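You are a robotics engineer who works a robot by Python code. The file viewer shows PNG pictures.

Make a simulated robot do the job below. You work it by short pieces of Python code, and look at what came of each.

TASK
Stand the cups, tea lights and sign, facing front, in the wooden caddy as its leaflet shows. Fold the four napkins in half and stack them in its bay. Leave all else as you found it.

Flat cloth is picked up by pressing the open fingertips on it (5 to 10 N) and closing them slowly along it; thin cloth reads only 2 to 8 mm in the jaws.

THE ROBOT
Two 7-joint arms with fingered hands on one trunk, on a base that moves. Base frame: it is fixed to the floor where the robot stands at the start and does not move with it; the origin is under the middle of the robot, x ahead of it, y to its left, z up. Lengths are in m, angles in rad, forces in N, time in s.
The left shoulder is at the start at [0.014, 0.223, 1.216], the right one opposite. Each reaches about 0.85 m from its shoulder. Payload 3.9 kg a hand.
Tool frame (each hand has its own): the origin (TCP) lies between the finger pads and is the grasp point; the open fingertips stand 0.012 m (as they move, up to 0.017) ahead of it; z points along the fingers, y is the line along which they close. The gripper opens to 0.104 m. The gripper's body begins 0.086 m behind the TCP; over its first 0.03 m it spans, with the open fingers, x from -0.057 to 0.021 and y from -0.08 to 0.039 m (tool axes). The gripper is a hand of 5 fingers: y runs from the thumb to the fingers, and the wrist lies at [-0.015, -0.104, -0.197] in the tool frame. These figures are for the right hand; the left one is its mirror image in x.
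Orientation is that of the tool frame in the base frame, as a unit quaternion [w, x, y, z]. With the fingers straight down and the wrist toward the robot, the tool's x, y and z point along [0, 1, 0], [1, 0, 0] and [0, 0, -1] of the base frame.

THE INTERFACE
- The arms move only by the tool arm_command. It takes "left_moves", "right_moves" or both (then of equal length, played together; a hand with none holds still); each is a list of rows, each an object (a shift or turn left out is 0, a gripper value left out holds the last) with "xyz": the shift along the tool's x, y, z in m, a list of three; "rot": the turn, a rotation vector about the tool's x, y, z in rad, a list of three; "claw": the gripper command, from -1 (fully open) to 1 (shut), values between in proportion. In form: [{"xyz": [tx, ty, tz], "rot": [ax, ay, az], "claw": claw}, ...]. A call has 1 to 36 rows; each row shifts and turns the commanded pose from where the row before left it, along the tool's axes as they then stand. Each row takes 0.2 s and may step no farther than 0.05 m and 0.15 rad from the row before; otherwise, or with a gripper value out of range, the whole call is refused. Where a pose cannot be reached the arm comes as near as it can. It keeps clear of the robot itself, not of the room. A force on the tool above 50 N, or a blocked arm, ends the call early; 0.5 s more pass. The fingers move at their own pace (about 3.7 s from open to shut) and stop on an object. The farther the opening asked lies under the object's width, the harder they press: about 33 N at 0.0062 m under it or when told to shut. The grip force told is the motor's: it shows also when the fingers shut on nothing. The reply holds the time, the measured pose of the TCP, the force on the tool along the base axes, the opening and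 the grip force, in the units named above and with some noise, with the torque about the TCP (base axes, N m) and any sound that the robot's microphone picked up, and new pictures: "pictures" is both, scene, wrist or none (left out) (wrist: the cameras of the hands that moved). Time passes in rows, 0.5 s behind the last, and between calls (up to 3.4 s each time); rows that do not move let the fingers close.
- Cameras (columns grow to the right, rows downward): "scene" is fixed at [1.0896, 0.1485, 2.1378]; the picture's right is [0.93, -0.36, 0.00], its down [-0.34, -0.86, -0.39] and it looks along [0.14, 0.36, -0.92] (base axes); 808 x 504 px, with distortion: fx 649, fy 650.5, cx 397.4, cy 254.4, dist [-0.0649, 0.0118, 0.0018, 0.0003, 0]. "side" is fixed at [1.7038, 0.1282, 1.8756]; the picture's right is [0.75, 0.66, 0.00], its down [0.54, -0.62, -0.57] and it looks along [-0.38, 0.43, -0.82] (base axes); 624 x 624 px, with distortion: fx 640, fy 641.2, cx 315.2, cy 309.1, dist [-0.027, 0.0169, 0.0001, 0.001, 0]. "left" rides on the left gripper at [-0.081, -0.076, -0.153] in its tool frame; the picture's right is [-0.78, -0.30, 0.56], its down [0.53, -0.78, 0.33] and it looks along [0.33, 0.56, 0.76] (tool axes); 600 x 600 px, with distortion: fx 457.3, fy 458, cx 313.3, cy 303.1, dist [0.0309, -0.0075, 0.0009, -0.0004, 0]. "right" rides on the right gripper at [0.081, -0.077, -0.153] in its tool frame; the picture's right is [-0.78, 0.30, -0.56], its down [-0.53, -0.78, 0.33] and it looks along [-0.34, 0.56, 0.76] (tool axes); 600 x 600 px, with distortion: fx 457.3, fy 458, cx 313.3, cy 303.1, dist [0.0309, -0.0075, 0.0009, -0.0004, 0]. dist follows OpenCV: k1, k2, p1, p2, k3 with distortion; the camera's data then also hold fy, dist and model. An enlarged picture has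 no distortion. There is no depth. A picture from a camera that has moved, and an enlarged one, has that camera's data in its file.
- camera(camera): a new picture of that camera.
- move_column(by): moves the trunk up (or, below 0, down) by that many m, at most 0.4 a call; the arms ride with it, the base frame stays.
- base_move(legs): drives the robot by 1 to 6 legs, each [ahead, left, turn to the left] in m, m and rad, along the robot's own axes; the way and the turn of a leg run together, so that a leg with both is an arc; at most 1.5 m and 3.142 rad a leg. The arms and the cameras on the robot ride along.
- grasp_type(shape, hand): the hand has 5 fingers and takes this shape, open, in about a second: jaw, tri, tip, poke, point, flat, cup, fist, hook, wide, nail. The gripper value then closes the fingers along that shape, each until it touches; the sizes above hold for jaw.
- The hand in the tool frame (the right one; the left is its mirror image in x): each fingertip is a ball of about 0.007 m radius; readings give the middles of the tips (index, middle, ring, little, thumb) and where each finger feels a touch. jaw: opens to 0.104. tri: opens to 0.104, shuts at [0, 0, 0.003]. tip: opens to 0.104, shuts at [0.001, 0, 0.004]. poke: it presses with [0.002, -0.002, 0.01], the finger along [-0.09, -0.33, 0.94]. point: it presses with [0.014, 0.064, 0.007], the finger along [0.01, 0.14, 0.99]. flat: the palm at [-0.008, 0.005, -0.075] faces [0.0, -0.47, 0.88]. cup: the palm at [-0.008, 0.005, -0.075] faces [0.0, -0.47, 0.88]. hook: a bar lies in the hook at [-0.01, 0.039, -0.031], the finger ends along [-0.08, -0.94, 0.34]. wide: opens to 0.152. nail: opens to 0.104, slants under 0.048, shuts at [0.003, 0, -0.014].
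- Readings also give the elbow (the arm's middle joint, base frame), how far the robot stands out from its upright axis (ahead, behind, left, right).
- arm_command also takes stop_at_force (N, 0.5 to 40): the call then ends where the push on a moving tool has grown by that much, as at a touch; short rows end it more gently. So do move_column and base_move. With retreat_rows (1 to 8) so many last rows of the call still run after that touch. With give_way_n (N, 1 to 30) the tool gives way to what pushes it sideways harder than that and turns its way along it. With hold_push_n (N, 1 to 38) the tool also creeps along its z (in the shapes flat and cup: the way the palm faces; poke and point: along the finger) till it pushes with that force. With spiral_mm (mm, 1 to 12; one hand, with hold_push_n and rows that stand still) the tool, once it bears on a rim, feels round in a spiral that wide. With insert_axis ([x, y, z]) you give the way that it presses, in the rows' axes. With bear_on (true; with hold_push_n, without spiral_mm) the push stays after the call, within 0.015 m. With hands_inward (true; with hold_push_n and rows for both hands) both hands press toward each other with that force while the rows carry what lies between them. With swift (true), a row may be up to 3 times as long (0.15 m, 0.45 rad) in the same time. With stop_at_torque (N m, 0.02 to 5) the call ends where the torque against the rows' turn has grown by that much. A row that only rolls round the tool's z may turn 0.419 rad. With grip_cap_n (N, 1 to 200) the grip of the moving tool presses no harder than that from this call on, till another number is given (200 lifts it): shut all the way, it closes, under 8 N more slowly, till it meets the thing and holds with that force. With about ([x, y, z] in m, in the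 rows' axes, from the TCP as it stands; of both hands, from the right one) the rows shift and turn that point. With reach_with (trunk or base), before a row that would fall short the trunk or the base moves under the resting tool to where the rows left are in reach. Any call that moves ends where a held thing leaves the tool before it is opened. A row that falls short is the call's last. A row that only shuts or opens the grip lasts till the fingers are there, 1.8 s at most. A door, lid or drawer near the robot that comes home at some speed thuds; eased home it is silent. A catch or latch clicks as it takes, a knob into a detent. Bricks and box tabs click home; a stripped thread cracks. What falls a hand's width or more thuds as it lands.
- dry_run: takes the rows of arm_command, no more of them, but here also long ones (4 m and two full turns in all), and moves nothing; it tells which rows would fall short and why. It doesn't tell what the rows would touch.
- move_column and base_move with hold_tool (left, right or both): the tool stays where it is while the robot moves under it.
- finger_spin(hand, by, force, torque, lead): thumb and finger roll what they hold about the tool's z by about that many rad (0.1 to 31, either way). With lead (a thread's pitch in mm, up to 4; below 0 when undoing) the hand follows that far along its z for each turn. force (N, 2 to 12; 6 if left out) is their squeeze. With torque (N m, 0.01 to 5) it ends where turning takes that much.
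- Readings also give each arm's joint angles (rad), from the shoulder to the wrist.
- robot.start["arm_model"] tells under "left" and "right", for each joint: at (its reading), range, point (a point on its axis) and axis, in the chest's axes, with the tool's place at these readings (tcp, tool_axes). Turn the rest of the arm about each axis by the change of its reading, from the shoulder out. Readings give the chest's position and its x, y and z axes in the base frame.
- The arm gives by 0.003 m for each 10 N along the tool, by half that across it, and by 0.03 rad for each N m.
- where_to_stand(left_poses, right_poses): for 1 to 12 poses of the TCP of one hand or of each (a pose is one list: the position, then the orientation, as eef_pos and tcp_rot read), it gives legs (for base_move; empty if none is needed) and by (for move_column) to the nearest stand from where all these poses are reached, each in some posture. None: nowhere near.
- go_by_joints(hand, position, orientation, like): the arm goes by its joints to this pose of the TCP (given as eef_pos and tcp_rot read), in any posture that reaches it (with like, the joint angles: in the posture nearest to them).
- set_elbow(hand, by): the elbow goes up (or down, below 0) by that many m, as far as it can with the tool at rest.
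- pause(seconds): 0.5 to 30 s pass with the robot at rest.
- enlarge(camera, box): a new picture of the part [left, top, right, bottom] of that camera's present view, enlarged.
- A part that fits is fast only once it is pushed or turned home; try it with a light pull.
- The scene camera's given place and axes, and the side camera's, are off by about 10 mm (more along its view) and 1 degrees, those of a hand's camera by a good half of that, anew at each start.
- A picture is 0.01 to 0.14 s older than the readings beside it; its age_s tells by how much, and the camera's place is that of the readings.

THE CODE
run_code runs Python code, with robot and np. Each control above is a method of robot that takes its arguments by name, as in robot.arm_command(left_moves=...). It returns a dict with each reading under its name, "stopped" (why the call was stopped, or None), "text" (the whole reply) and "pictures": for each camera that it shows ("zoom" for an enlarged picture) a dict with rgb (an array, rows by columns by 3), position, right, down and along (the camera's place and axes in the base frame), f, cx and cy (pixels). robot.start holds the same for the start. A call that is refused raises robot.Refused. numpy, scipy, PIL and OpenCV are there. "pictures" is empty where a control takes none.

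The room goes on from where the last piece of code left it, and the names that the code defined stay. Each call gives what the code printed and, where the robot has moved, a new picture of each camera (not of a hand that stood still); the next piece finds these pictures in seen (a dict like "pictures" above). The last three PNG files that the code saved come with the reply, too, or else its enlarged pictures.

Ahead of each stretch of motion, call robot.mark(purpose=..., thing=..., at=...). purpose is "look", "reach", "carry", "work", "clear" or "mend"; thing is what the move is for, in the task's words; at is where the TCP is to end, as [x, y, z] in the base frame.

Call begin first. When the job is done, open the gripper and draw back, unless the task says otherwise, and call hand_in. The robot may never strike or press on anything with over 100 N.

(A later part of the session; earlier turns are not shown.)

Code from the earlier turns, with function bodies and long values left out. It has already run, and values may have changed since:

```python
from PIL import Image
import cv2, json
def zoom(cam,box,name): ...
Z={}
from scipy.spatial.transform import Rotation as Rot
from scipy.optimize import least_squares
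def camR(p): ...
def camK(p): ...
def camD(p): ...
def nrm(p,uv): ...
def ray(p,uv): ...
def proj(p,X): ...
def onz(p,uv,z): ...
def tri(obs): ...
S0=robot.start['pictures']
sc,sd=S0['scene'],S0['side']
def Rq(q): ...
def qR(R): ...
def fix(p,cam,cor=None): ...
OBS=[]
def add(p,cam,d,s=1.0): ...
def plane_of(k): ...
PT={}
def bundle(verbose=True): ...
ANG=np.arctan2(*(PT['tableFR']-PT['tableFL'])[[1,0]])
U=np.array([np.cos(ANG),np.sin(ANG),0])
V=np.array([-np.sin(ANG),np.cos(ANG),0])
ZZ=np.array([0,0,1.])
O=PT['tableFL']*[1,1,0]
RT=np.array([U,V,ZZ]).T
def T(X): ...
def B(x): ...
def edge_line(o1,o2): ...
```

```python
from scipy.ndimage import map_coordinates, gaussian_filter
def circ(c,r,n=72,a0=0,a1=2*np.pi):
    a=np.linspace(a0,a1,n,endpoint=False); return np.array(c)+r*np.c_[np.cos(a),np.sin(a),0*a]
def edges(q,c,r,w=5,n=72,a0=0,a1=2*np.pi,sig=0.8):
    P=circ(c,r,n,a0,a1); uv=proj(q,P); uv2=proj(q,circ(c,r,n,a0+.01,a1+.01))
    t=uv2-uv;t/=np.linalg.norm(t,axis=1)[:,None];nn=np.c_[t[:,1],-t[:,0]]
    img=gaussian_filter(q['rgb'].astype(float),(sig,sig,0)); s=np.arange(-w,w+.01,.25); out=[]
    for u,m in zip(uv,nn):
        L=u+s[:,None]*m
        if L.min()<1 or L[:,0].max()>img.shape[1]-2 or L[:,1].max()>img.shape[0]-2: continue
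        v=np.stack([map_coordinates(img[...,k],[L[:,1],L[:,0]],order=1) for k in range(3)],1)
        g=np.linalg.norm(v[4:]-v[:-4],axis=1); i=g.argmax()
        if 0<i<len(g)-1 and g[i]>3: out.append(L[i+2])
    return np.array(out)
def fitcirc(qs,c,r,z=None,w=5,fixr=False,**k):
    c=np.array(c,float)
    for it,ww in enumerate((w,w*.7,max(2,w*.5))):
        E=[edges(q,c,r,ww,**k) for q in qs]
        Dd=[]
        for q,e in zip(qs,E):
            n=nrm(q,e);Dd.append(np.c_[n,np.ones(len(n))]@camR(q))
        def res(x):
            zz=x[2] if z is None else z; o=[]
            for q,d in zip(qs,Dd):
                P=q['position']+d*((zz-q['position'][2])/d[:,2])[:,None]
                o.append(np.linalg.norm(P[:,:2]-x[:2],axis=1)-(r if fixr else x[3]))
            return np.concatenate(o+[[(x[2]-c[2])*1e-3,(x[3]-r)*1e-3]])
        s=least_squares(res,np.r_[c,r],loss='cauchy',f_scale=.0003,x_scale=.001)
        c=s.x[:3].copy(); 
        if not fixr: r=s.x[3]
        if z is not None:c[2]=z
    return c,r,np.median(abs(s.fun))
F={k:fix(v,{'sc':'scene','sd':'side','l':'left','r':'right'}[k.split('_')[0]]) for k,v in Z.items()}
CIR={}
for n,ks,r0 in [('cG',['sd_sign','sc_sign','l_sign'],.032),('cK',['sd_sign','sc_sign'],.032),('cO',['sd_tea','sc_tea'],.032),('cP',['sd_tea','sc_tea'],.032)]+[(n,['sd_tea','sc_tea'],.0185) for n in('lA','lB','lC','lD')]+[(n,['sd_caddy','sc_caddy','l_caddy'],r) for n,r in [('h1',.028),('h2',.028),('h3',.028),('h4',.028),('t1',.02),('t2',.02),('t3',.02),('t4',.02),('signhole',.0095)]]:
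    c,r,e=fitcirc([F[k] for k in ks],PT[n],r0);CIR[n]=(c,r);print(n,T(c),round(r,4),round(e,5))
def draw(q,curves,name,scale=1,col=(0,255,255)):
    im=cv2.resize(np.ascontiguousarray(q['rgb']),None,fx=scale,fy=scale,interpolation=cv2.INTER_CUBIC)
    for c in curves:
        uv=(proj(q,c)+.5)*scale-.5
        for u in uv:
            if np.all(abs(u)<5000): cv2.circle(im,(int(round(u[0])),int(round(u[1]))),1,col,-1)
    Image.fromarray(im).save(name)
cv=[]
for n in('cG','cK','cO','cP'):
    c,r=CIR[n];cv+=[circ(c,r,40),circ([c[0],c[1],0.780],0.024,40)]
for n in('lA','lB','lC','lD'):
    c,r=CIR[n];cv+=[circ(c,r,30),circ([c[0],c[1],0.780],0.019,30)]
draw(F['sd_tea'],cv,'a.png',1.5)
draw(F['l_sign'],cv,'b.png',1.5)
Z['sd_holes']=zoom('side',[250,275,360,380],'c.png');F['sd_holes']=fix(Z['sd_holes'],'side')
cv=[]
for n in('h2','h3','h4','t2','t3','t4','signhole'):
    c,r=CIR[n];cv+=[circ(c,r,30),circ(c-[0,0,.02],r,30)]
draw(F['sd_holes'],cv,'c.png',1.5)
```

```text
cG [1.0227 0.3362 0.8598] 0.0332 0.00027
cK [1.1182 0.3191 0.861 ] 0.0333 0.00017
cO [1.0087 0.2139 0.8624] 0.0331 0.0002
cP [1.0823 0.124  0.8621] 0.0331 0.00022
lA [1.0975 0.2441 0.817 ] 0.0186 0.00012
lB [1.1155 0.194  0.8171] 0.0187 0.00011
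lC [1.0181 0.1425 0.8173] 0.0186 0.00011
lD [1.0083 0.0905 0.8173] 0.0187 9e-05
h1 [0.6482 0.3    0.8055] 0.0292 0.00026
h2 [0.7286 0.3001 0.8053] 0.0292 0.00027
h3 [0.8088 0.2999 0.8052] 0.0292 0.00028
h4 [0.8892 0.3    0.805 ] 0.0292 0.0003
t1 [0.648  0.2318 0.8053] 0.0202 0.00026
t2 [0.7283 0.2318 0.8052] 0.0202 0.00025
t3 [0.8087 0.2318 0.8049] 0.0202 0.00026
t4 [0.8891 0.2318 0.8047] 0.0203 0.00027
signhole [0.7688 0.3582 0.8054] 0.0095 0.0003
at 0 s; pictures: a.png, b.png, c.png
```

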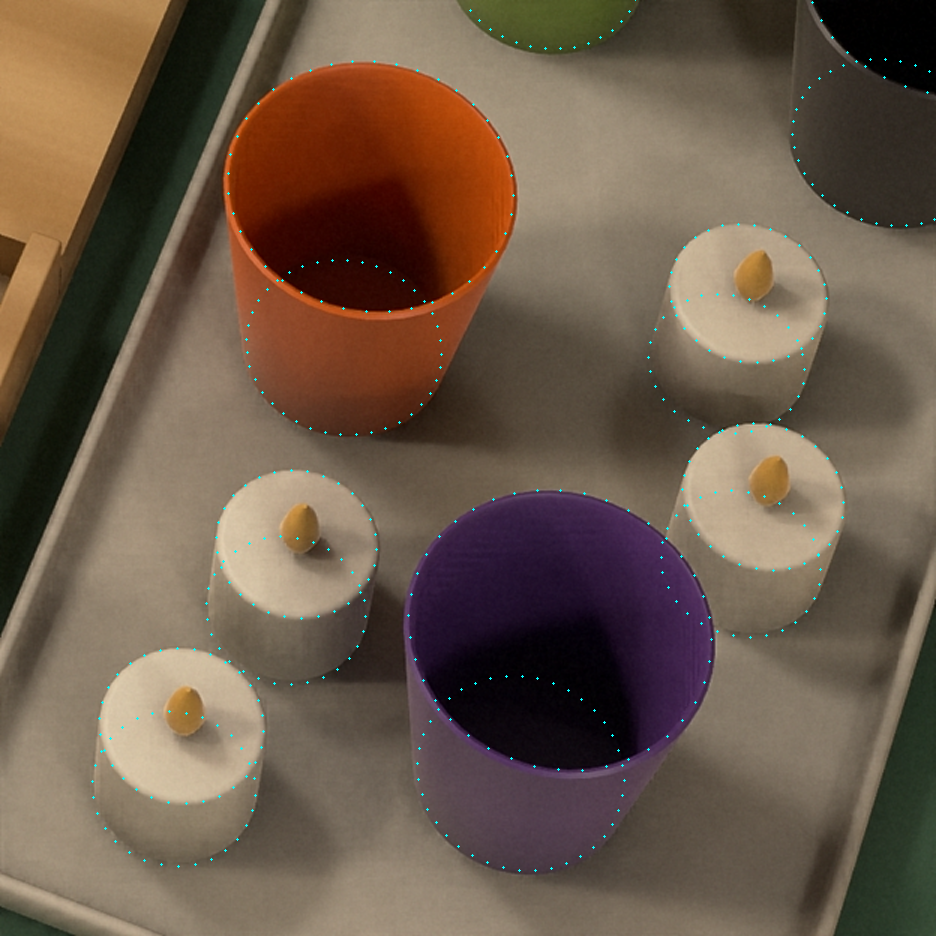

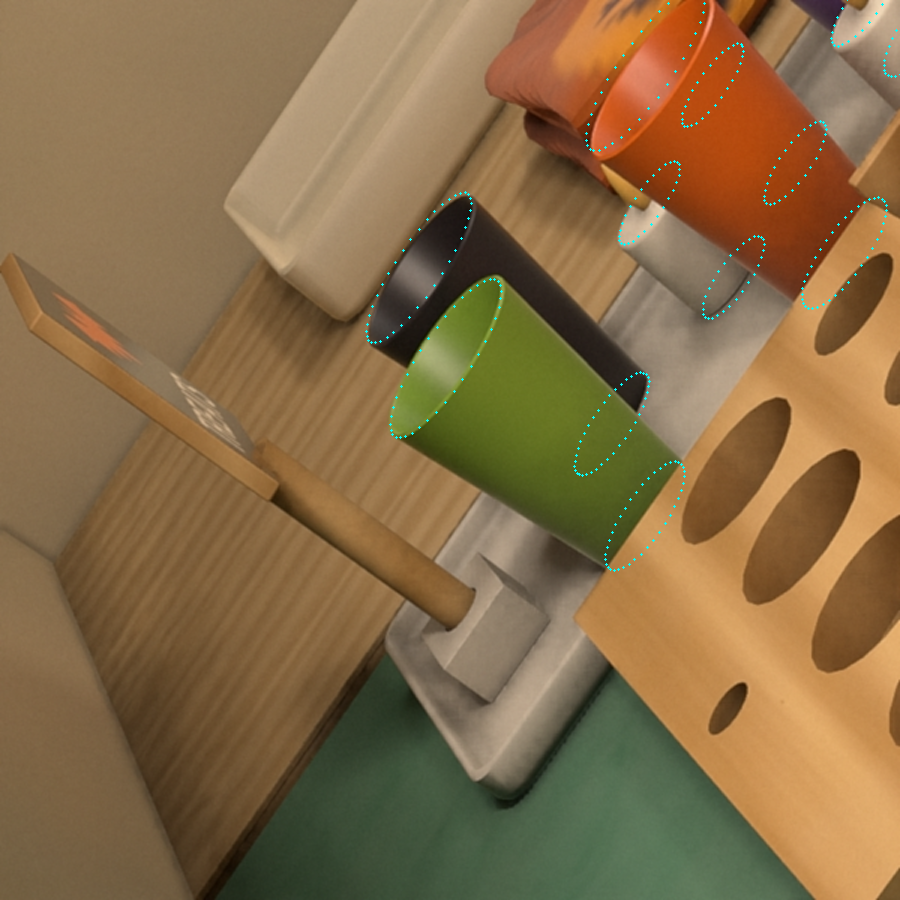

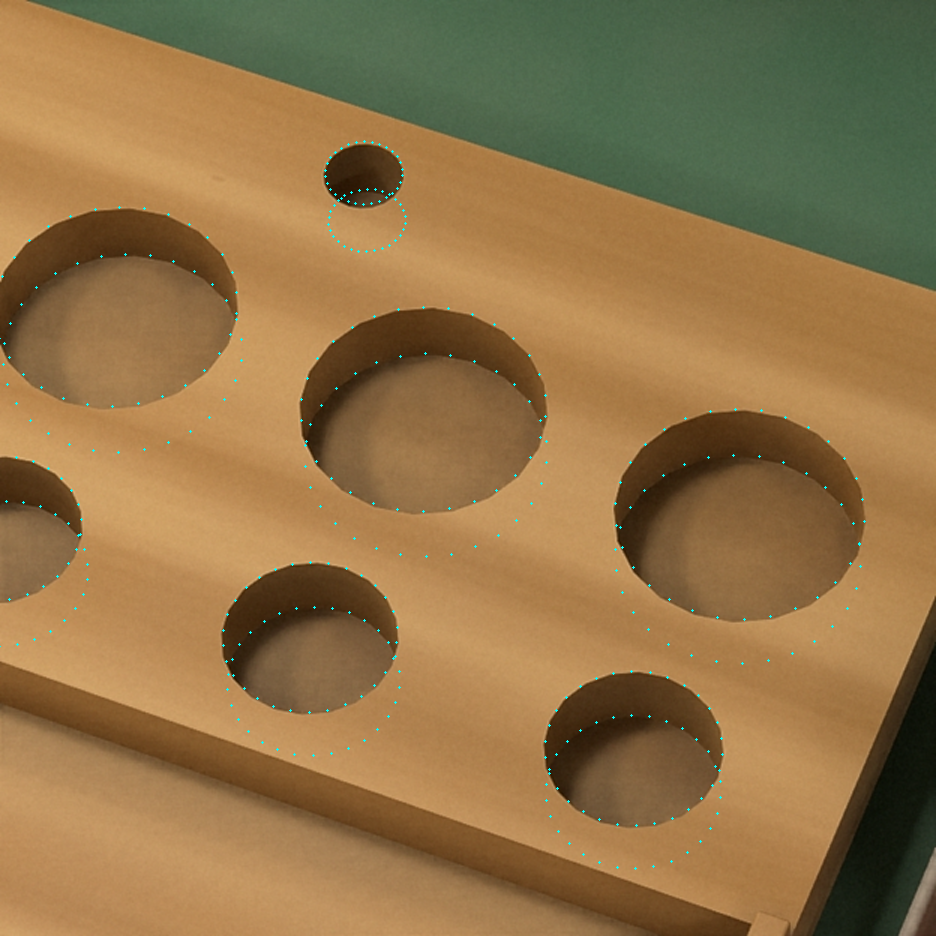

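```python
fr=fix(S0['right'],'right');fs=fix(sc,'scene');fd=fix(sd,'side');fl=fix(S0['left'],'left')
for n,q,uv,z in [('stool1',fs,(607,381),0),('stool2',fs,(693,433),0),('stoolr1',fr,(208,66),0),('stoolr2',fr,(283,90),0),('leg',fr,(340,154),0),('crate',fr,(351,108),0),('crate2',fr,(415,147),0),('box',fr,(458,187),0),('box2',fr,(525,225),0),('frame',fr,(494,232),0),('frame2',fr,(538,255),0),('frame3',fr,(565,325),0),('tleg',fd,(400,600),0),('tlegL',fl,(472,515),0),('handle1',fr,(150,152),.72),('handle2',fr,(130,250),.72),('side1',fs,(440,130),.75),('side2',fs,(760,410),.75),('side1',fd,(530,285),.75),('side2',fd,(443,620),.75),('shandle',fs,(750,445),.70)]:
    print(n,T(onz(q,uv,z)))
print('low shelf FR',T(tri([(fs,(515,352)),(fd,(396,593))])[0]))
def Rtool(y,z):  # tool axes given in table frame -> base
    y=np.array(y,float);z=np.array(z,float);z/=np.linalg.norm(z);y-=z*(y@z);y/=np.linalg.norm(y)
    return RT@np.array([np.cross(y,z),y,z]).T
def pose(p,R): return list(map(float,B(p)))+list(map(float,qR(R)))
RD=Rtool([0,1,0],[0,0,-1])
def stand(**k):
    r=robot.where_to_stand(**k); 
    print({a:b for a,b in r.items() if a in('legs','by','text')} if r else r)
    if r and r.get('legs') is not None:
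        x,y,h=LAST['robot x, y, heading']
        for a,l,t in r['legs']:
            if abs(t)>1e-6: s,c=np.sin(t)/t,(1-np.cos(t))/t; a,l=s*a-c*l,c*a+s*l
            x+=a*np.cos(h)-l*np.sin(h);y+=a*np.sin(h)+l*np.cos(h);h+=t
        print('  ->',T([x,y,0]),np.degrees(h-ANG))
    return r
LAST=robot.start
a=np.radians(50)
RS=Rtool([0,1,0],[-np.sin(a),0,-np.cos(a)])
r=stand(right_poses=[pose([1.09,.41,.94],RS),pose([.80,.358,.94],RS),pose([1.118,.319,.85],RD),pose([.648,.3,.85],RD),pose([1.0,.09,.81],RD)])
r=stand(right_poses=[pose([1.09,.41,.94],RS)])
r=stand(right_poses=[pose([.25,.44,.79],RD)],left_poses=[pose([.03,.44,.79],RD)])
r=stand(right_poses=[pose([.88,.1,.79],RD)],left_poses=[pose([.66,.1,.79],RD)])
```

```text
stool1 [ 1.3658 -0.2482  0.    ]
stool2 [ 1.4487 -0.5502  0.    ]
stoolr1 [ 1.3658 -0.246   0.    ]
stoolr2 [ 1.4512 -0.5458  0.    ]
leg [ 1.2764 -0.8244  0.    ]
crate [ 1.5691 -0.8856  0.    ]
crate2 [ 1.5582 -1.2758  0.    ]
box [ 1.4535 -1.5659  0.    ]
box2 [ 1.4446 -2.1201  0.    ]
frame [ 1.2797 -1.8115  0.    ]
frame2 [ 1.2744 -2.1908  0.    ]
frame3 [ 0.8868 -2.3112  0.    ]
tleg [1.189  0.0408 0.    ]
tlegL [0.0165 0.5633 0.    ]
handle1 [ 0.3066 -0.0167  0.72  ]
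handle2 [ 0.1794 -0.0178  0.72  ]
side1 [1.236  0.4955 0.75  ]
side2 [ 1.2723 -0.4675  0.75  ]
side1 [1.2303 0.6057 0.75  ]
side2 [ 1.2315 -0.1179  0.75  ]
shandle [ 1.2212 -0.5106  0.7   ]
low shelf FR [1.1664 0.0197 0.1369]
{'text': 'legs: None\nby: None', 'legs': None, 'by': None}
{'text': 'legs: None\nby: None', 'legs': None, 'by': None}
{'text': 'legs: [[0.225, 0.225, 0.0], [0.0, 0.0, 0.524]]\nby: -0.2', 'legs': [[0.225, 0.225, 0.0], [0.0, 0.0, 0.524]], 'by': -0.2}
  -> [-0.2535  0.233   0.    ] 10.593483136180067
{'text': 'legs: [[0.975, -0.075, 0.0], [0.0, 0.0, 1.047]]\nby: -0.3', 'legs': [[0.975, -0.075, 0.0], [0.0, 0.0, 1.047]], 'by': -0.3}
  -> [ 0.354  -0.2994  0.    ] 40.55917582152211
at 0 s; pictures: scene, side
```

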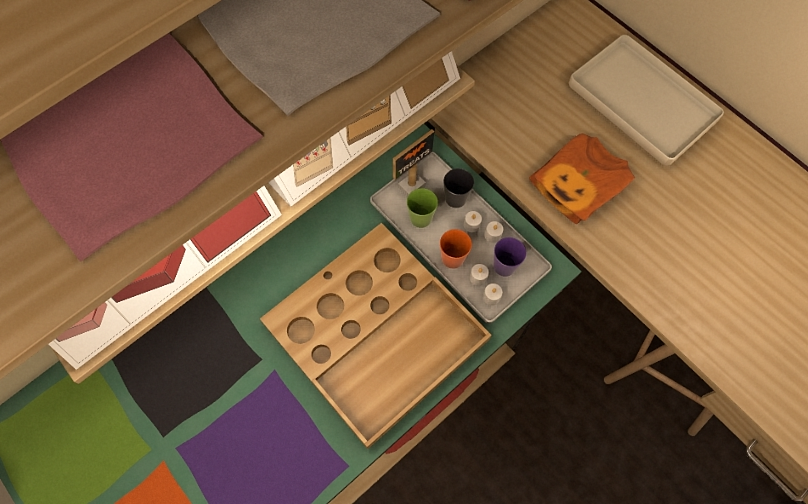

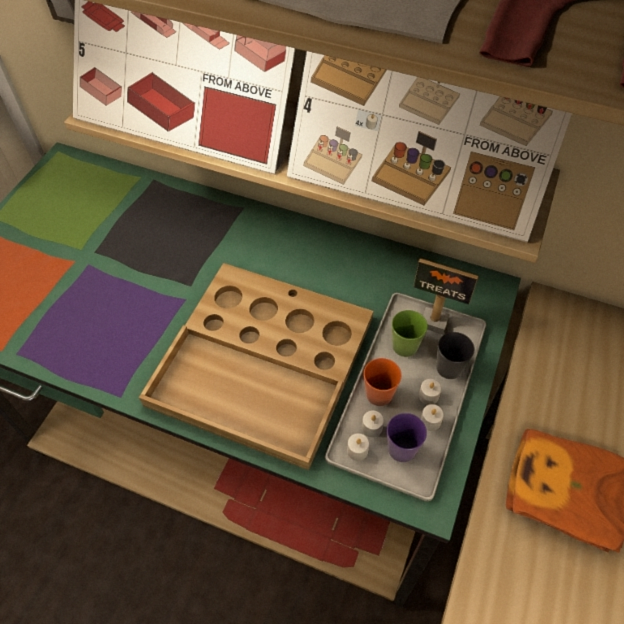

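```python
R0=Rq(robot.start['right_tcp_rot'])
for p in ([.5,.3,.85],[.7,.3,.85],[.8,.45,.85],[.9,.4,.85]):
    print(p);stand(right_poses=[pose(p,R0)])
import inspect
print([m for m in dir(robot) if not m.startswith('_')])
for dx in (.2,.3,.4,.5):
    r=robot.dry_run(right_moves=[dict(xyz=[-.25,dx,.2])]);print(dx,r['text'])
print(r.keys())
print([T(onz(fr,uv,0)) for uv in [(0,599),(200,599),(599,599),(599,300)]])
```

```text
[0.5, 0.3, 0.85]
{'text': 'legs: [[0.225, 0.225, 0.0], [0.0, 0.0, 1.047]]\nby: -0.2', 'legs': [[0.225, 0.225, 0.0], [0.0, 0.0, 1.047]], 'by': -0.2}
  -> [-0.2535  0.233   0.    ] 40.55917582152211
[0.7, 0.3, 0.85]
{'text': 'legs: [[0.9, -0.075, 0.0], [0.0, 0.0, 1.571]]\nby: -0.3', 'legs': [[0.9, -0.075, 0.0], [0.0, 0.0, 1.571]], 'by': -0.3}
  -> [ 0.2833 -0.2744  0.    ] 70.58216428637725
[0.8, 0.45, 0.85]
{'text': 'legs: None\nby: None', 'legs': None, 'by': None}
[0.9, 0.4, 0.85]
{'text': 'legs: None\nby: None', 'legs': None, 'by': None}
['Refused', 'start']
0.2 right hand would fall short: row 1 (row 1: the arm is stretched; short by 0.049 m and 0.0 rad; the last pose is in reach with the trunk moved by -0.2 m; with reach_with the robot looks for a place from which the rows are in reach)
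right fingertips at the last pose, as now bent (base frame): [[0.804, -0.218, 0.798], [0.805, -0.235, 0.797], [0.805, -0.252, 0.801], [0.803, -0.267, 0.82], [0.687, -0.224, 0.799]]
0.3 right hand would fall short: row 1 (row 1: the arm is stretched; short by 0.171 m and 0.0 rad; the last pose is in reach with the trunk moved by -0.3 m; with reach_with the robot looks for a place from which the rows are in reach)
right fingertips at the last pose, as now bent (base frame): [[0.904, -0.219, 0.798], [0.905, -0.236, 0.797], [0.905, -0.253, 0.801], [0.903, -0.268, 0.82], [0.787, -0.224, 0.799]]
0.4 right hand would fall short: row 1 (row 1: the arm is stretched; short by 0.278 m and 0.0 rad; no clear posture reaches the last pose from here; it does with the base 0.2 m ahead and 0.0 to the left and the trunk moved by -0.3; with reach_with the robot looks for a place from which the rows are in reach)
right fingertips at the last pose, as now bent (base frame): [[1.004, -0.219, 0.798], [1.005, -0.236, 0.797], [1.005, -0.253, 0.801], [1.003, -0.268, 0.82], [0.887, -0.225, 0.799]]
0.5 right hand would fall short: row 1 (row 1: the arm is stretched; short by 0.379 m and 0.0 rad; no clear posture reaches the last pose from here; it does with the base 0.3 m ahead and 0.0 to the left and the trunk moved by -0.3; with reach_with the robot looks for a place from which the rows are in reach)
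right fingertips at the last pose, as now bent (base frame): [[1.104, -0.219, 0.798], [1.105, -0.236, 0.797], [1.105, -0.253, 0.801], [1.103, -0.268, 0.82], [0.987, -0.225, 0.799]]
dict_keys(['stopped', 'text', 'right hand would fall short', 'right fingertips at the last pose, as now bent (base frame)', 'pictures'])
[array([-0.2056, -0.038 ,  0.    ]), array([-0.2323, -0.426 , -0.    ]), array([-0.3225, -2.0831,  0.    ]), array([ 1.1623, -2.775 ,  0.    ])]
at 0 s; pictures: scene, side
```

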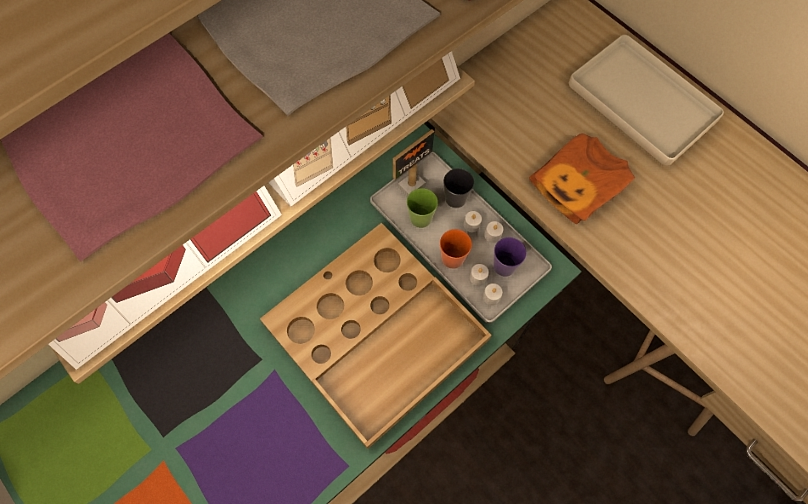

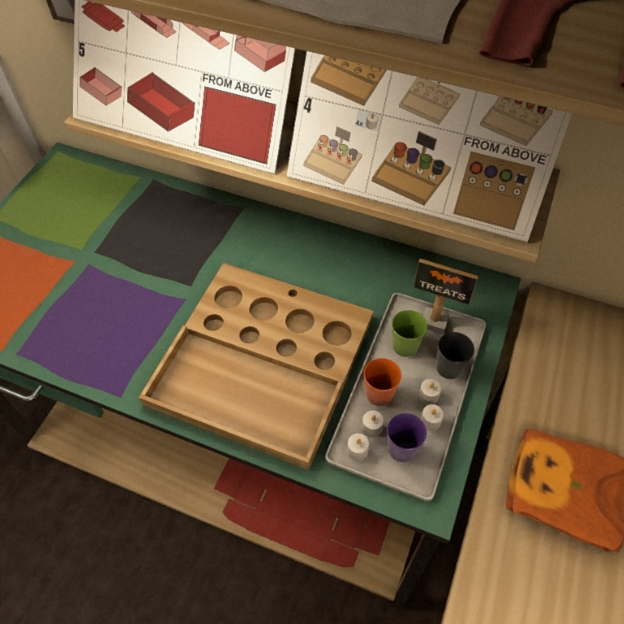

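```python
AM=robot.start['arm_model']
def rotm(a,t):
    K=np.array([[0,-a[2],a[1]],[a[2],0,-a[0]],[-a[1],a[0],0]]);return np.eye(3)+np.sin(t)*K+(1-np.cos(t))*K@K
MD={}
for h in AM:
    m=AM[h];ax=np.array(m['axis']);ax/=np.linalg.norm(ax,axis=1)[:,None]
    Ta=np.array(m['tool_axes']).T;u_,_,v_=np.linalg.svd(Ta)
    MD[h]=dict(at=np.array(m['at']),pt=np.array(m['point']),ax=ax,tcp=np.array(m['tcp']),R=u_@v_,rg=np.array(m['range']))
def fk(h,q):
    m=MD[h];R=np.eye(3);t=np.zeros(3);P=[];A=[]
    for i in range(7):
        P.append(R@m['pt'][i]+t);A.append(R@m['ax'][i])
        Ri=rotm(m['ax'][i],q[i]-m['at'][i]);t=t+R@(m['pt'][i]-Ri@m['pt'][i]);R=R@Ri
    return R@m['tcp']+t,R@m['R'],np.array(P),np.array(A)
def chest(r): return np.array(r['chest position']),np.array(r['chest axes']).T
def ik(h,p,R,q0,C,it=80):
    c,Rc=C;pc=Rc.T@(np.array(p)-c);Rr=Rc.T@R;q=np.array(q0,float);rg=MD[h]['rg']
    for i in range(it):
        x,Rx,P,A=fk(h,q);e=np.r_[pc-x,0.3*Rot.from_matrix(Rr@Rx.T).as_rotvec()]
        if np.linalg.norm(e)<2e-4:break
        J=np.r_[np.cross(A,x-P).T,0.3*A.T]
        for _ in range(2):
            dq=J.T@np.linalg.solve(J@J.T+4e-4*np.eye(6),e)
            bad=((q<=rg[:,0]+.021)&(dq<0))|((q>=rg[:,1]-.021)&(dq>0))
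            if not bad.any():break
            J[:,bad]=0
        dq*=min(1,.25/max(abs(dq).max(),1e-9));q=np.clip(q+dq,rg[:,0]+.02,rg[:,1]-.02)
    return q,np.linalg.norm(e),P@Rc.T+c
for h in MD:
    x,R,P,A=fk(h,robot.start[h+'_joint angles']);c,Rc=chest(robot.start)
    print(Rc@x+c,robot.start[h+'_eef_pos']);print(P@Rc.T+c);print(np.linalg.norm(P[3]-P[1]),np.linalg.norm(P[5]-P[3]),R.T@(P[5]-x),R.T@A[6])
    print(fk(h,[0,0,0,0,0,0,0])[2])
def endpose(legs,st):
    x,y,h=st;path=[]
    for a,l,t in legs:
        for k in range(20):
            h+=t/40;x+=(a*np.cos(h)-l*np.sin(h))/20;y+=(a*np.sin(h)+l*np.cos(h))/20;h+=t/40;path.append((*T([x,y,0])[:2],np.degrees(h-ANG)))
    return np.array(path)
def leg_to(st,u,v,hd):
    x,y,h=st;d=B([u,v,0])[:2]-[x,y];t=np.radians(hd)+ANG-h;t=(t+np.pi)%(2*np.pi)-np.pi
    hm=h+t/2;k=1 if abs(t)<1e-6 else (t/2)/np.sin(t/2)
    return [float(k*(d[0]*np.cos(hm)+d[1]*np.sin(hm))),float(k*(-d[0]*np.sin(hm)+d[1]*np.cos(hm))),float(t)]
st=robot.start['robot x, y, heading']
L=leg_to(st,0.80,-0.45,90);print(L);P=endpose([L],st);print(P);print(np.linalg.norm(P[:,:2],axis=1).min())
```

```text
[0.3419 0.3829 0.9864] [0.3426, 0.3847, 0.9847]
[[0.0142 0.1536 1.2164]
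 [0.0142 0.2231 1.2164]
 [0.0078 0.2933 1.1479]
 [0.0112 0.4635 0.993 ]
 [0.0915 0.4524 1.0494]
 [0.2373 0.3977 1.1836]
 [0.2705 0.3978 1.1397]]
0.3281870821734449 0.30298886182781093 [ 0.015  -0.1045 -0.1972] [-0.     -0.6018 -0.7986]
[[ 0.0391  0.1515  0.0009]
 [ 0.0391  0.221   0.001 ]
 [ 0.0393  0.2212 -0.0973]
 [ 0.0594  0.2216 -0.3266]
 [ 0.0395  0.2217 -0.4233]
 [ 0.0396  0.222  -0.6289]
 [ 0.0396  0.2222 -0.6839]]
[0.5461 0.0249 1.001 ] [0.547, 0.0267, 1.0002]
[[ 0.0142 -0.1535  1.2164]
 [ 0.0142 -0.223   1.2164]
 [ 0.1101 -0.2436  1.2234]
 [ 0.3381 -0.2722  1.2369]
 [ 0.3844 -0.1856  1.2257]
 [ 0.442   0.0098  1.1984]
 [ 0.475   0.0098  1.1544]]
0.3282120346218969 0.30301542503901563 [-0.0151 -0.1044 -0.1972] [-0.      0.6018  0.7987]
[[ 0.0391 -0.1556  0.0003]
 [ 0.0391 -0.2251  0.0002]
 [ 0.0393 -0.2249 -0.0982]
 [ 0.0595 -0.2245 -0.3274]
 [ 0.0395 -0.2243 -0.4242]
 [ 0.0396 -0.2239 -0.6298]
 [ 0.0396 -0.2238 -0.6847]]
[0.9113950688128001, -1.4270001244862964, 1.9099051668140596]
[[ -0.5174   0.0142 -13.958 ]
 [ -0.4866  -0.0646  -8.4866]
 [ -0.4484  -0.1402  -3.0151]
 [ -0.4032  -0.2117   2.4564]
 [ -0.3513  -0.2787   7.9279]
 [ -0.2933  -0.3404  13.3993]
 [ -0.2297  -0.3962  18.8708]
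 [ -0.1611  -0.4458  24.3423]
 [ -0.088   -0.4886  29.8138]
 [ -0.0112  -0.5242  35.2852]
 [  0.0686  -0.5523  40.7567]
 [  0.1508  -0.5727  46.2282]
 [  0.2345  -0.5852  51.6997]
 [  0.3191  -0.5896  57.1711]
 [  0.4036  -0.586   62.6426]
 [  0.4875  -0.5743  68.1141]
 [  0.5698  -0.5546  73.5856]
 [  0.6499  -0.5272  79.057 ]
 [  0.7271  -0.4923  84.5285]
 [  0.8005  -0.4502  90.    ]]
0.4484235402139323
at 0 s; pictures: none, as the robot has not moved
```

```python
def st_after(st,L):
    p=endpose([L],st)[-1];b=B([p[0],p[1],0]);return [b[0],b[1],np.radians(p[2])+ANG]
L1=leg_to(st,-0.07,-0.55,30);L2=leg_to(st_after(st,L1),0.77,-0.42,90)
P=endpose([L1,L2],st);print(L1,L2,np.linalg.norm(P[:,:2],axis=1).min(),P[-1])
def show(r,hands=('right','left')):
    global LAST
    LAST=r
    print('t',r['t'],'stopped',r['stopped'])
    for h in hands:
        R=RT.T@Rq(r[h+'_tcp_rot'])
        print(h,'p',T(r[h+'_eef_pos']),'y',R[:,1].round(3),'z',R[:,2].round(3),'F',(np.array(r[h+'_force'])@RT).round(1),'open',r[h+'_opening'],'grip',r[h+'_gripper_force'])
    ex={k:v for k,v in r.items() if k not in robot.start and k!='pictures'}
    if ex: print(ex)
def base(r=None):
    r=r or LAST;x,y,h=r['robot x, y, heading'];print('base',T([x,y,0])[:2],np.degrees(h-ANG),'chest',T(r['chest position']),(np.array(r['chest axes'])@RT).round(3).tolist(),r['stands out'],r['trunk travel left (down, up)'])
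robot.mark(purpose='reach',thing='sign',at=list(map(float,B([0.743,0.127,1.0]))))
r=robot.base_move(legs=[L1,L2]);show(r);base();print(r['text'])
```

```text
[0.42202858742669197, -0.7080303290054791, 0.8627076156174613] [0.5577462283464485, -0.6936685952259105, 1.0471975511965983] 0.4680360414803596 [ 0.7701 -0.42   90.    ]
t 8.8 stopped None
right p [0.7517 0.1227 1.0008] y [ 0.01   1.    -0.001] z [ 0.004 -0.001 -1.   ] F [ 0.3 -0.2 -0.1] open 0.1037 grip 0.0
left p [ 0.3923 -0.0787  0.9844] y [ 0.01   1.    -0.003] z [ 0.004 -0.003 -1.   ] F [-0.1  0.   0. ] open 0.1037 grip 0.0
{'cut short': 'leg 1, 2'}
base [ 0.7783 -0.422 ] 89.48977152569442 chest [ 0.7717 -0.4499  1.2163] [[0.009, 1.0, -0.015], [-1.0, 0.009, -0.002], [-0.002, 0.015, 1.0]] [0.62, 0.35, 0.54, 0.33] [-0.331, 0.061]
t: 8.8
left_eef_pos: [0.9409, 0.1443, 0.9844]
left_tcp_rot: [0.002, -0.163, 0.987, -0.001]
left_force: [-0.1, 0.0, 0.0]
left_ft_torque: [-0.01, -0.02, -0.01]
left_opening: 0.1037
left_gripper_force: 0.0
left_shape: jaw
left_fingertips: [[-0.0062, 0.0582, 0.003], [0.011, 0.0588, 0.0038], [0.0281, 0.0601, -0.0002], [0.0436, 0.0569, -0.0189], [-0.0002, -0.0591, 0.0022]]
left_joint angles: [-0.079, 0.794, 0.469, 2.332, 0.894, -1.665, 0.267]
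left_elbow: [0.974, -0.194, 0.993]
right_eef_pos: [1.2135, 0.4532, 1.0008]
right_tcp_rot: [0.002, -0.163, 0.987, 0.0]
right_force: [0.3, -0.1, -0.1]
right_ft_torque: [0.02, 0.05, 0.02]
right_opening: 0.1037
right_gripper_force: 0.0
right_shape: jaw
right_fingertips: [[0.0062, 0.0574, 0.003], [-0.0109, 0.0589, 0.0043], [-0.0284, 0.0588, 0.0002], [-0.043, 0.0563, -0.0182], [0.0001, -0.0593, 0.0019]]
right_joint angles: [1.658, 0.208, -1.724, 1.503, 1.009, -1.293, 1.419]
right_elbow: [1.564, 0.352, 1.237]
trunk travel left (down, up): [-0.331, 0.061]
robot x, y, heading: [1.4187, -0.052, 1.899]
stands out: [0.62, 0.35, 0.54, 0.33]
chest position: [1.4217, -0.0805, 1.2163]
chest axes: [[-0.322, 0.9466, -0.0147], [-0.9467, -0.3221, -0.0022], [-0.0068, 0.0132, 0.9999]]
cut short: leg 1, 2
at 9 s; pictures: scene, right, left, side
```

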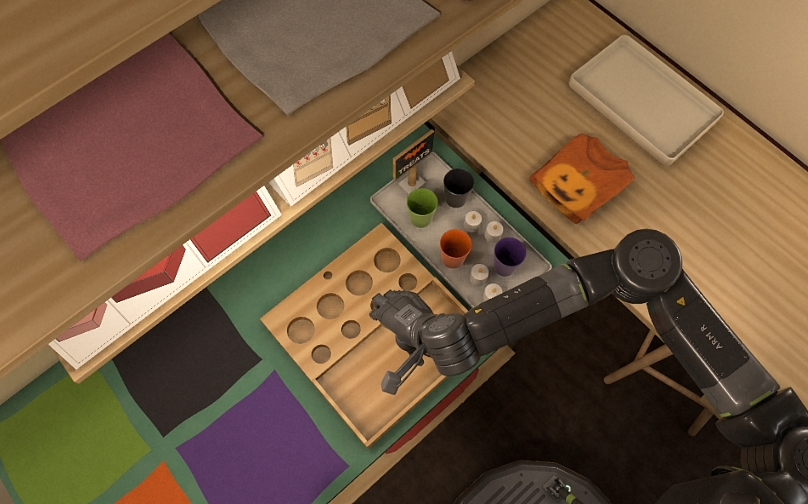

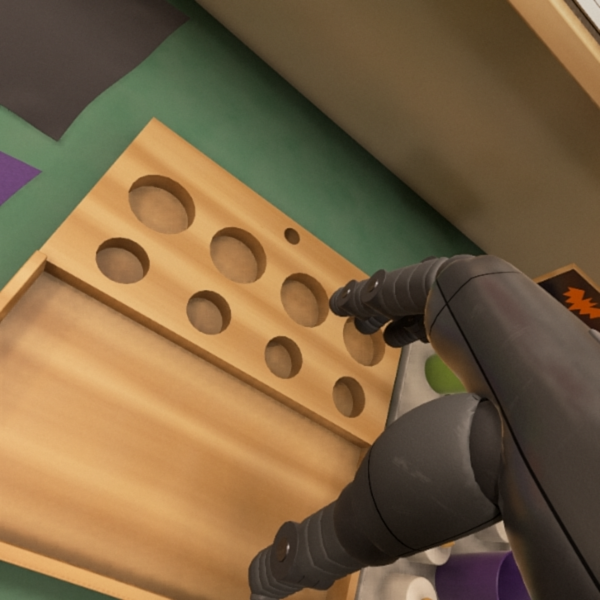

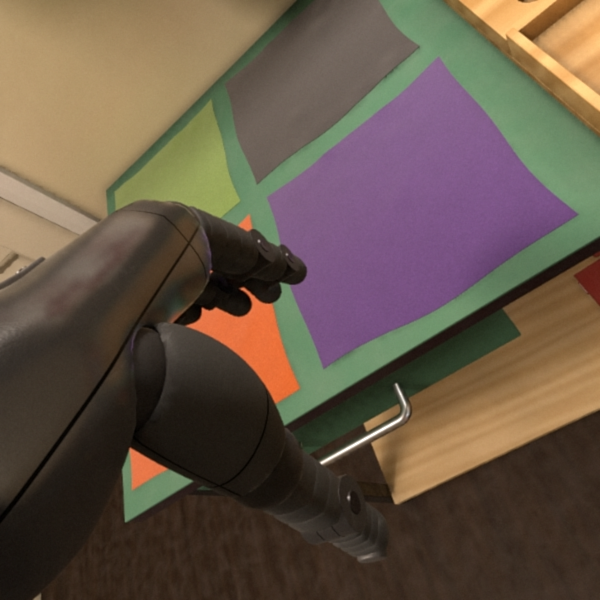

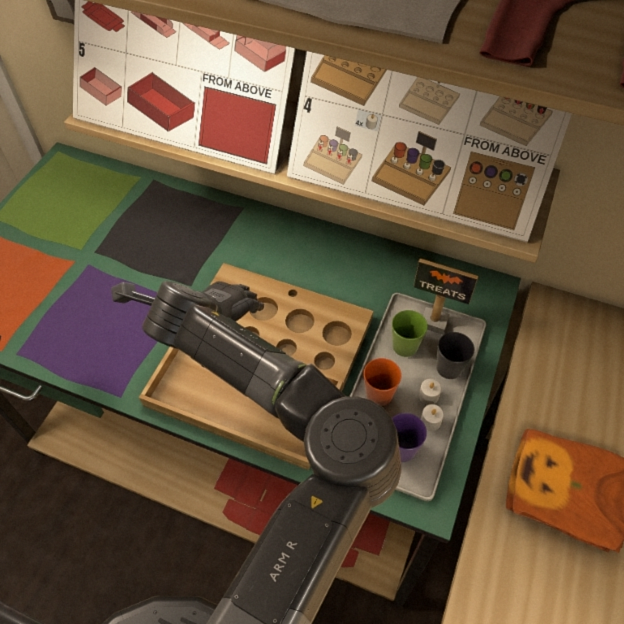

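```python
S1=dict(seen)
fs=fix(S1['scene'],'scene');fd=fix(S1['side'],'side')
for z in (.15,.25,.35):
    print(z,[T(onz(fs,uv,z))[:2].round(3).tolist() for uv in [(455,502),(480,475),(530,461),(575,472),(607,500)]],[T(onz(fd,uv,z))[:2].round(3).tolist() for uv in [(107,622),(130,607),(165,600),(210,608)]])
def autocirc(p,cam,names,rad=None,w=6,s=0.5):
    q=fix(p,cam);d={}
    for n in names:
        r0=CIR[n][1]
        c,r,e=fitcirc([q],PT[n],r0,z=PT[n][2],w=w);d[n]=proj(q,c)[0];print(n,(T(c)-T(PT[n]))*1000,round(r,4),round(e,5))
    return d
q=fix(S1['right'],'right')
for n in ['h1','h2','t1','t2','t3','t4','signhole','cad_BL','blackFR','purpleBR','blackBR']: print(n,proj(q,PT[n]))
q=fix(S1['left'],'left')
for n in ['purpleBR','purpleBL','purpleFL','purpleFR','blackFR','blackFL','blackBL','greenBR','greenFR','orangeFR','orangeBR','orangeFL','tableFL','tableBL']: print(n,proj(q,PT[n]))
Z['sc_hand']=zoom('scene',[350,270,510,410],'a.png')
Z['sd_hand']=zoom('side',[100,250,280,370],'b.png')
Z['l_nap2']=zoom('left',[100,0,600,500],'c.png')
```

```text
0.15 [[0.718, -0.181], [0.823, -0.175], [0.96, -0.245], [1.036, -0.355], [1.048, -0.471]] [[0.524, -0.309], [0.559, -0.258], [0.633, -0.21], [0.747, -0.184]]
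0.25 [[0.709, -0.178], [0.808, -0.173], [0.938, -0.239], [1.01, -0.344], [1.022, -0.453]] [[0.558, -0.311], [0.591, -0.263], [0.661, -0.218], [0.768, -0.194]]
0.35 [[0.699, -0.175], [0.794, -0.17], [0.917, -0.233], [0.985, -0.332], [0.996, -0.435]] [[0.592, -0.314], [0.623, -0.268], [0.688, -0.226], [0.789, -0.203]]
h1 [[156.7798 203.7069]]
h2 [[233.5501 255.4106]]
t1 [[115.0428 260.048 ]]
t2 [[202.485 313.025]]
t3 [[278.2819 358.8378]]
t4 [[344.8168 399.3881]]
signhole [[287.8674 236.761 ]]
cad_BL [[147.7197 116.899 ]]
blackFR [[ 50.6792 139.6   ]]
purpleBR [[ 32.5501 169.3822]]
blackBR [[186.6576  18.6318]]
purpleBR [[438.375  61.578]]
purpleBL [[266.288  202.7157]]
purpleFL [[322.6352 377.1984]]
purpleFR [[578.2439 222.3078]]
blackFR [[419.6408  50.4338]]
blackFL [[256.3026 188.7831]]
blackBL [[224.5552  87.3803]]
greenBR [[210.7074 102.2737]]
greenFR [[239.324 205.232]]
orangeFR [[298.659  396.2891]]
orangeBR [[248.7307 219.4359]]
orangeFL [[133.1956 497.9322]]
tableFL [[126.1085 530.0112]]
tableBL [[106.3387 193.8102]]
at 9 s; pictures: a.png, b.png, c.png
```

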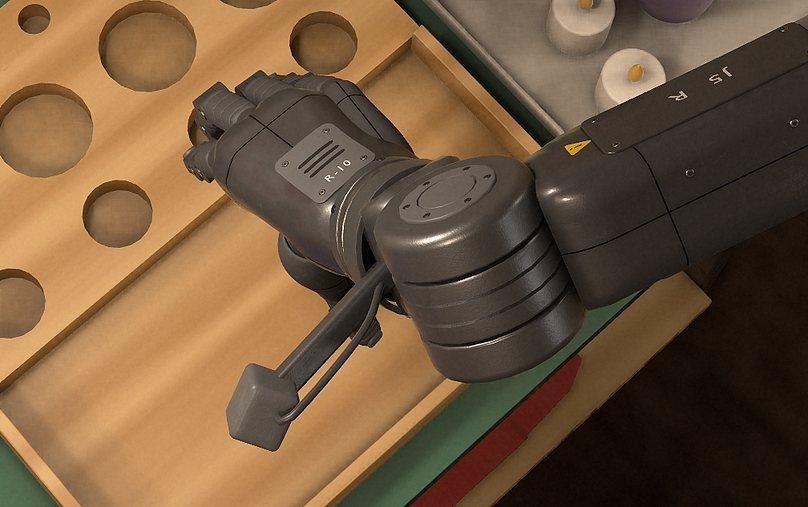

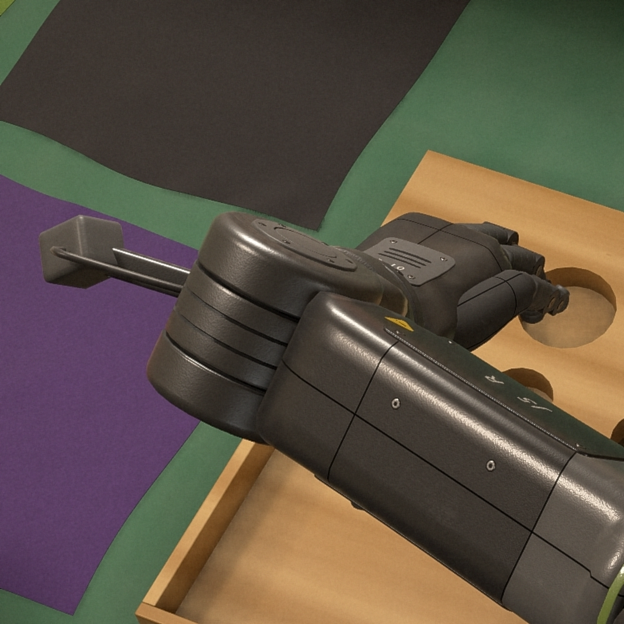

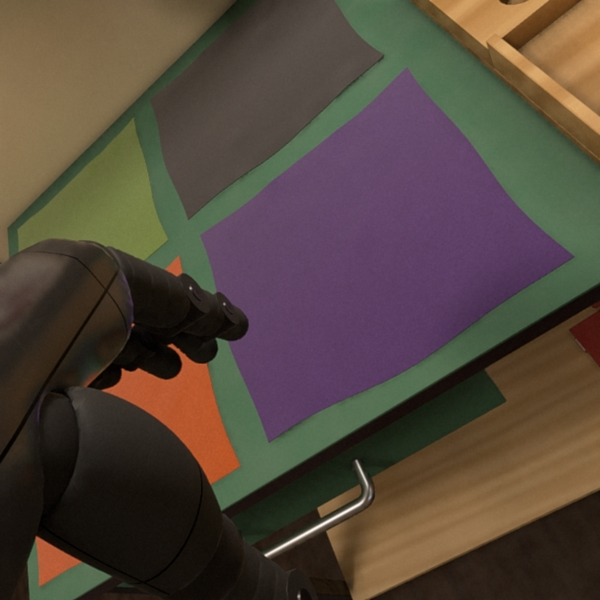

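```python
add(Z['l_nap2'],'left',dict(purpleBR=(407,67),purpleBL=(201,236),purpleFL=(269,442),purpleFR=(574,257),blackFR=(384,56),blackFL=(189,219),blackBL=(150,98),greenBR=(134,117),greenFR=(168,240),orangeFR=(241,467),orangeBR=(179,255),orangeFL=(40,587),tableBL=(8,227)))
add(S1['right'],'right',dict(cad_BL=(154,117),blackFR=(58,141),purpleBR=(42,171),blackBR=(190,19),h1=(162,204),h2=(238,255),t1=(122,260),t2=(208,312),t3=(283,357),t4=(348,397),signhole=(292,236)))
bundle()
def circ_obs(p,cam,names,w=5,s=0.5,fixr=False):
    q=fix(p,cam)
    OBS[:]=[o for o in OBS if not(o[0] is p and o[2] in names)]
    for n in names:
        c,r,e=fitcirc([q],PT[n],CIR[n][1],z=PT[n][2],w=w,fixr=fixr);print(n,((T(c)-T(PT[n]))*1000)[:2].round(1),round(r,4),round(e,5),end=' | ')
        add(p,cam,{n:proj(q,c)[0]},s)
    print()
HN=['h1','h2','h3','h4','t1','t2','t3','t4','signhole']
circ_obs(S1['right'],'right',['h1','h2','t1','t2','t3','t4','signhole'])
circ_obs(Z['sc_caddy'],'scene',HN,3);circ_obs(Z['sd_caddy'],'side',HN,3);circ_obs(Z['l_caddy'],'left',HN,3,s=.7)
circ_obs(Z['sd_tea'],'side',['lA','lB','lC','lD'],4,1);circ_obs(Z['sc_tea'],'scene',['lA','lB','lC','lD'],4,1)
bundle()
for n in sorted(PT): print(n,T(PT[n]))
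```

```text
rms 0.43615103129604177
{'scene': array([-0.0072, -0.0092, -0.0108,  0.0005,  0.0035,  0.0179]), 'side': array([-0.001 ,  0.003 , -0.0065,  0.0054, -0.0007, -0.0087]), 'left': array([-0.0065,  0.0096,  0.0055,  0.0022,  0.0061, -0.006 ]), 'right': array([-0.0029,  0.0043, -0.0007, -0.0019, -0.0084, -0.0062])} {'nap': np.float64(0.7768041708674964), 'tab': np.float64(0.7748451895825083), 'cad': np.float64(0.8025763553099143), 'wall': np.float64(0.8085673929717212), 'ledge': np.float64(1.0862202095284477)}
h1 [0.1 0.3] 0.0294 0.0002 | h2 [0.2 0.5] 0.0293 0.00024 | t1 [0.6 0.1] 0.0203 0.0002 | t2 [0.6 0.4] 0.0203 0.0002 | t3 [0.5 0.5] 0.0203 0.0002 | t4 [0.5 0.8] 0.0203 0.00021 | signhole [-0.2  0.3] 0.0095 0.00029 | 
h1 [-0.3  0.9] 0.0294 0.00025 | h2 [-0.1  0.8] 0.0293 0.0002 | h3 [-0.1  0.8] 0.0294 0.00024 | h4 [-0.   0.9] 0.0294 4e-05 | t1 [-0.   0.8] 0.0204 6e-05 | t2 [-0.1  0.9] 0.0204 0.00024 | t3 [-0.2  0.6] 0.0204 0.00025 | t4 [-0.3  0.8] 0.0204 5e-05 | signhole [-0.3  0.4] 0.0096 4e-05 | 
h1 [-0.6  0.3] 0.0294 0.0002 | h2 [-0.5  0.3] 0.0293 4e-05 | h3 [-0.5  0.3] 0.0293 0.00017 | h4 [-0.3  0.2] 0.0293 0.00018 | t1 [-0.6  0.3] 0.0203 0.00011 | t2 [-0.5  0.4] 0.0204 3e-05 | t3 [-0.6  0.2] 0.0204 0.00011 | t4 [-0.6  0.2] 0.0204 0.00017 | signhole [-0.7 -0.2] 0.0096 6e-05 | 
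h1 [1.9 0.5] 0.0292 0.00019 | h2 [2.1 0.5] 0.029 0.00033 | h3 [1.7 0.6] 0.029 0.00025 | h4 [1.2 0.8] 0.0289 0.00033 | t1 [2.5 0.1] 0.02 0.00018 | t2 [2.2 0.4] 0.02 4e-05 | t3 [1.4 0.4] 0.02 0.00022 | t4 [0.3 0.6] 0.0199 0.00018 | signhole [1.4 0.4] 0.0093 0.00027 | 
lA [-0.3  0. ] 0.0186 9e-05 | lB [ 0.2 -0. ] 0.0187 9e-05 | lC [ 0.  -0.6] 0.0186 7e-05 | lD [-0.3 -0.5] 0.0187 8e-05 | 
lA [-0.1  0.2] 0.0187 0.00012 | lB [-0.1  0.2] 0.0187 0.00012 | lC [-0.3 -0.3] 0.0187 0.00011 | lD [-0.2 -0.5] 0.0188 0.0001 | 
rms 0.4562304494636345
{'scene': array([-0.0072, -0.0098, -0.0097, -0.0003,  0.0029,  0.0168]), 'side': array([-0.0019,  0.0032, -0.0056,  0.006 , -0.0004, -0.0091]), 'left': array([-0.0069,  0.0102,  0.0062,  0.0024,  0.0059, -0.006 ]), 'right': array([-0.0023,  0.0027, -0.0011, -0.0024, -0.0093, -0.0067])} {'nap': np.float64(0.7773764548845068), 'tab': np.float64(0.7754682308105479), 'cad': np.float64(0.803817177343837), 'wall': np.float64(0.8094213008077766), 'ledge': np.float64(1.0867299650274649)}
blackBL [0.308  0.5712 0.7784]
blackBR [0.557  0.5681 0.7769]
blackFL [0.3001 0.3202 0.7769]
blackFR [0.5503 0.3171 0.7772]
cG [1.025  0.3417 0.8581]
cK [1.1209 0.3257 0.8573]
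cO [1.0113 0.22   0.8578]
cP [1.0855 0.1294 0.8586]
cad_BL [0.5992 0.3818 0.8037]
cad_BR [0.9402 0.3821 0.8037]
cad_FL [0.5997 0.0318 0.8094]
cad_FR [0.942  0.0319 0.8094]
greenBL [0.0261 0.5722 0.7774]
greenBR [0.2749 0.5685 0.7775]
greenFL [0.018  0.3192 0.7774]
greenFR [0.2682 0.3159 0.7776]
h1 [0.6489 0.3052 0.8039]
h2 [0.7294 0.3055 0.8039]
h3 [0.81   0.3056 0.8038]
h4 [0.8906 0.3058 0.8038]
lA [1.0997 0.2504 0.8161]
lB [1.1179 0.2001 0.8162]
lC [1.0204 0.1482 0.8161]
lD [1.0108 0.096  0.816 ]
ledgeL [0.2958 0.3878 1.0867]
ledgeR [1.1907 0.3868 1.092 ]
orangeBL [0.0242 0.2854 0.7774]
orangeBR [0.2752 0.282  0.7775]
orangeFL [0.0192 0.0319 0.7788]
orangeFR [0.269  0.0286 0.7777]
purpleBL [0.3065 0.2861 0.7765]
purpleBR [0.5572 0.2829 0.7767]
purpleFL [0.3003 0.0329 0.7777]
purpleFR [0.5509 0.0304 0.7764]
sBFL [1.0081 0.4126 0.8809]
sBFR [1.1187 0.4126 0.8816]
sTBL [1.0085 0.4205 0.9602]
sTBR [1.1181 0.4198 0.9611]
sTFL [1.0083 0.4128 0.9605]
sTFR [1.1185 0.4128 0.9601]
signhole [0.7696 0.364  0.8038]
stBL [1.0382 0.4362 0.7988]
stand [1.0632 0.4162 0.7974]
t1 [0.649  0.2367 0.8039]
t2 [0.7296 0.2369 0.8039]
t3 [0.8101 0.2372 0.8038]
t4 [0.8907 0.2374 0.8038]
tableBL [0.0009 0.6016 0.7755]
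tableBR [1.2052 0.6029 0.7755]
tableFL [0.0016 0.0033 0.7755]
tableFR [1.2068 0.0058 0.7755]
at 9 s; pictures: none, as the robot has not moved
```

```python
robot.mark(purpose='reach',thing='sign',at=list(map(float,B([0.752,0.248,1.0]))))
r=robot.base_move(legs=[leg_to(LAST['robot x, y, heading'],0.778,-0.297,90)]);show(r);base()
r=robot.move_column(by=-0.2,hold_tool='both');show(r);base();print(r['left_joint angles'],r['right_joint angles'],T(r['left_elbow']),T(r['right_elbow']))
```

```text
t 10.6 stopped None
right p [0.7477 0.2496 0.9995] y [-0.     1.    -0.004] z [ 0.001 -0.004 -1.   ] F [ 0.2 -0.1  0. ] open 0.1037 grip 0.0
left p [0.3898 0.0452 0.9842] y [-0.     1.    -0.003] z [ 0.004 -0.003 -1.   ] F [-0.1  0.1  0.1] open 0.1037 grip 0.0
base [ 0.7743 -0.298 ] 90.00543354131216 chest [ 0.7723 -0.3224  1.2164] [[0.0, 1.0, -0.017], [-1.0, 0.0, -0.002], [-0.002, 0.017, 1.0]] [0.62, 0.35, 0.54, 0.34] [-0.331, 0.061]
t 14.4 stopped None
right p [0.7474 0.2483 1.0012] y [-0.     1.    -0.002] z [ 0.002 -0.002 -1.   ] F [ 0.3 -0.   0.1] open 0.1037 grip 0.1
left p [0.3897 0.0442 0.9845] y [-0.     1.    -0.002] z [ 0.002 -0.002 -1.   ] F [ 0.2 -0.1  0.4] open 0.1037 grip 0.1
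base [ 0.7742 -0.2981] 90.00543354131216 chest [ 0.7725 -0.2592  1.0104] [[0.001, 0.972, -0.237], [-1.0, 0.0, -0.002], [-0.002, 0.237, 0.972]] [0.62, 0.44, 0.62, 0.34] [-0.131, 0.261]
[0.572, 1.349, 0.634, 2.286, 1.614, -1.944, 0.621] [2.187, 0.223, -1.415, 1.564, 1.309, -1.66, 1.309] [ 0.2293 -0.1872  0.95  ] [1.0503 0.0782 1.124 ]
at 14 s; pictures: scene, right, left, side
```

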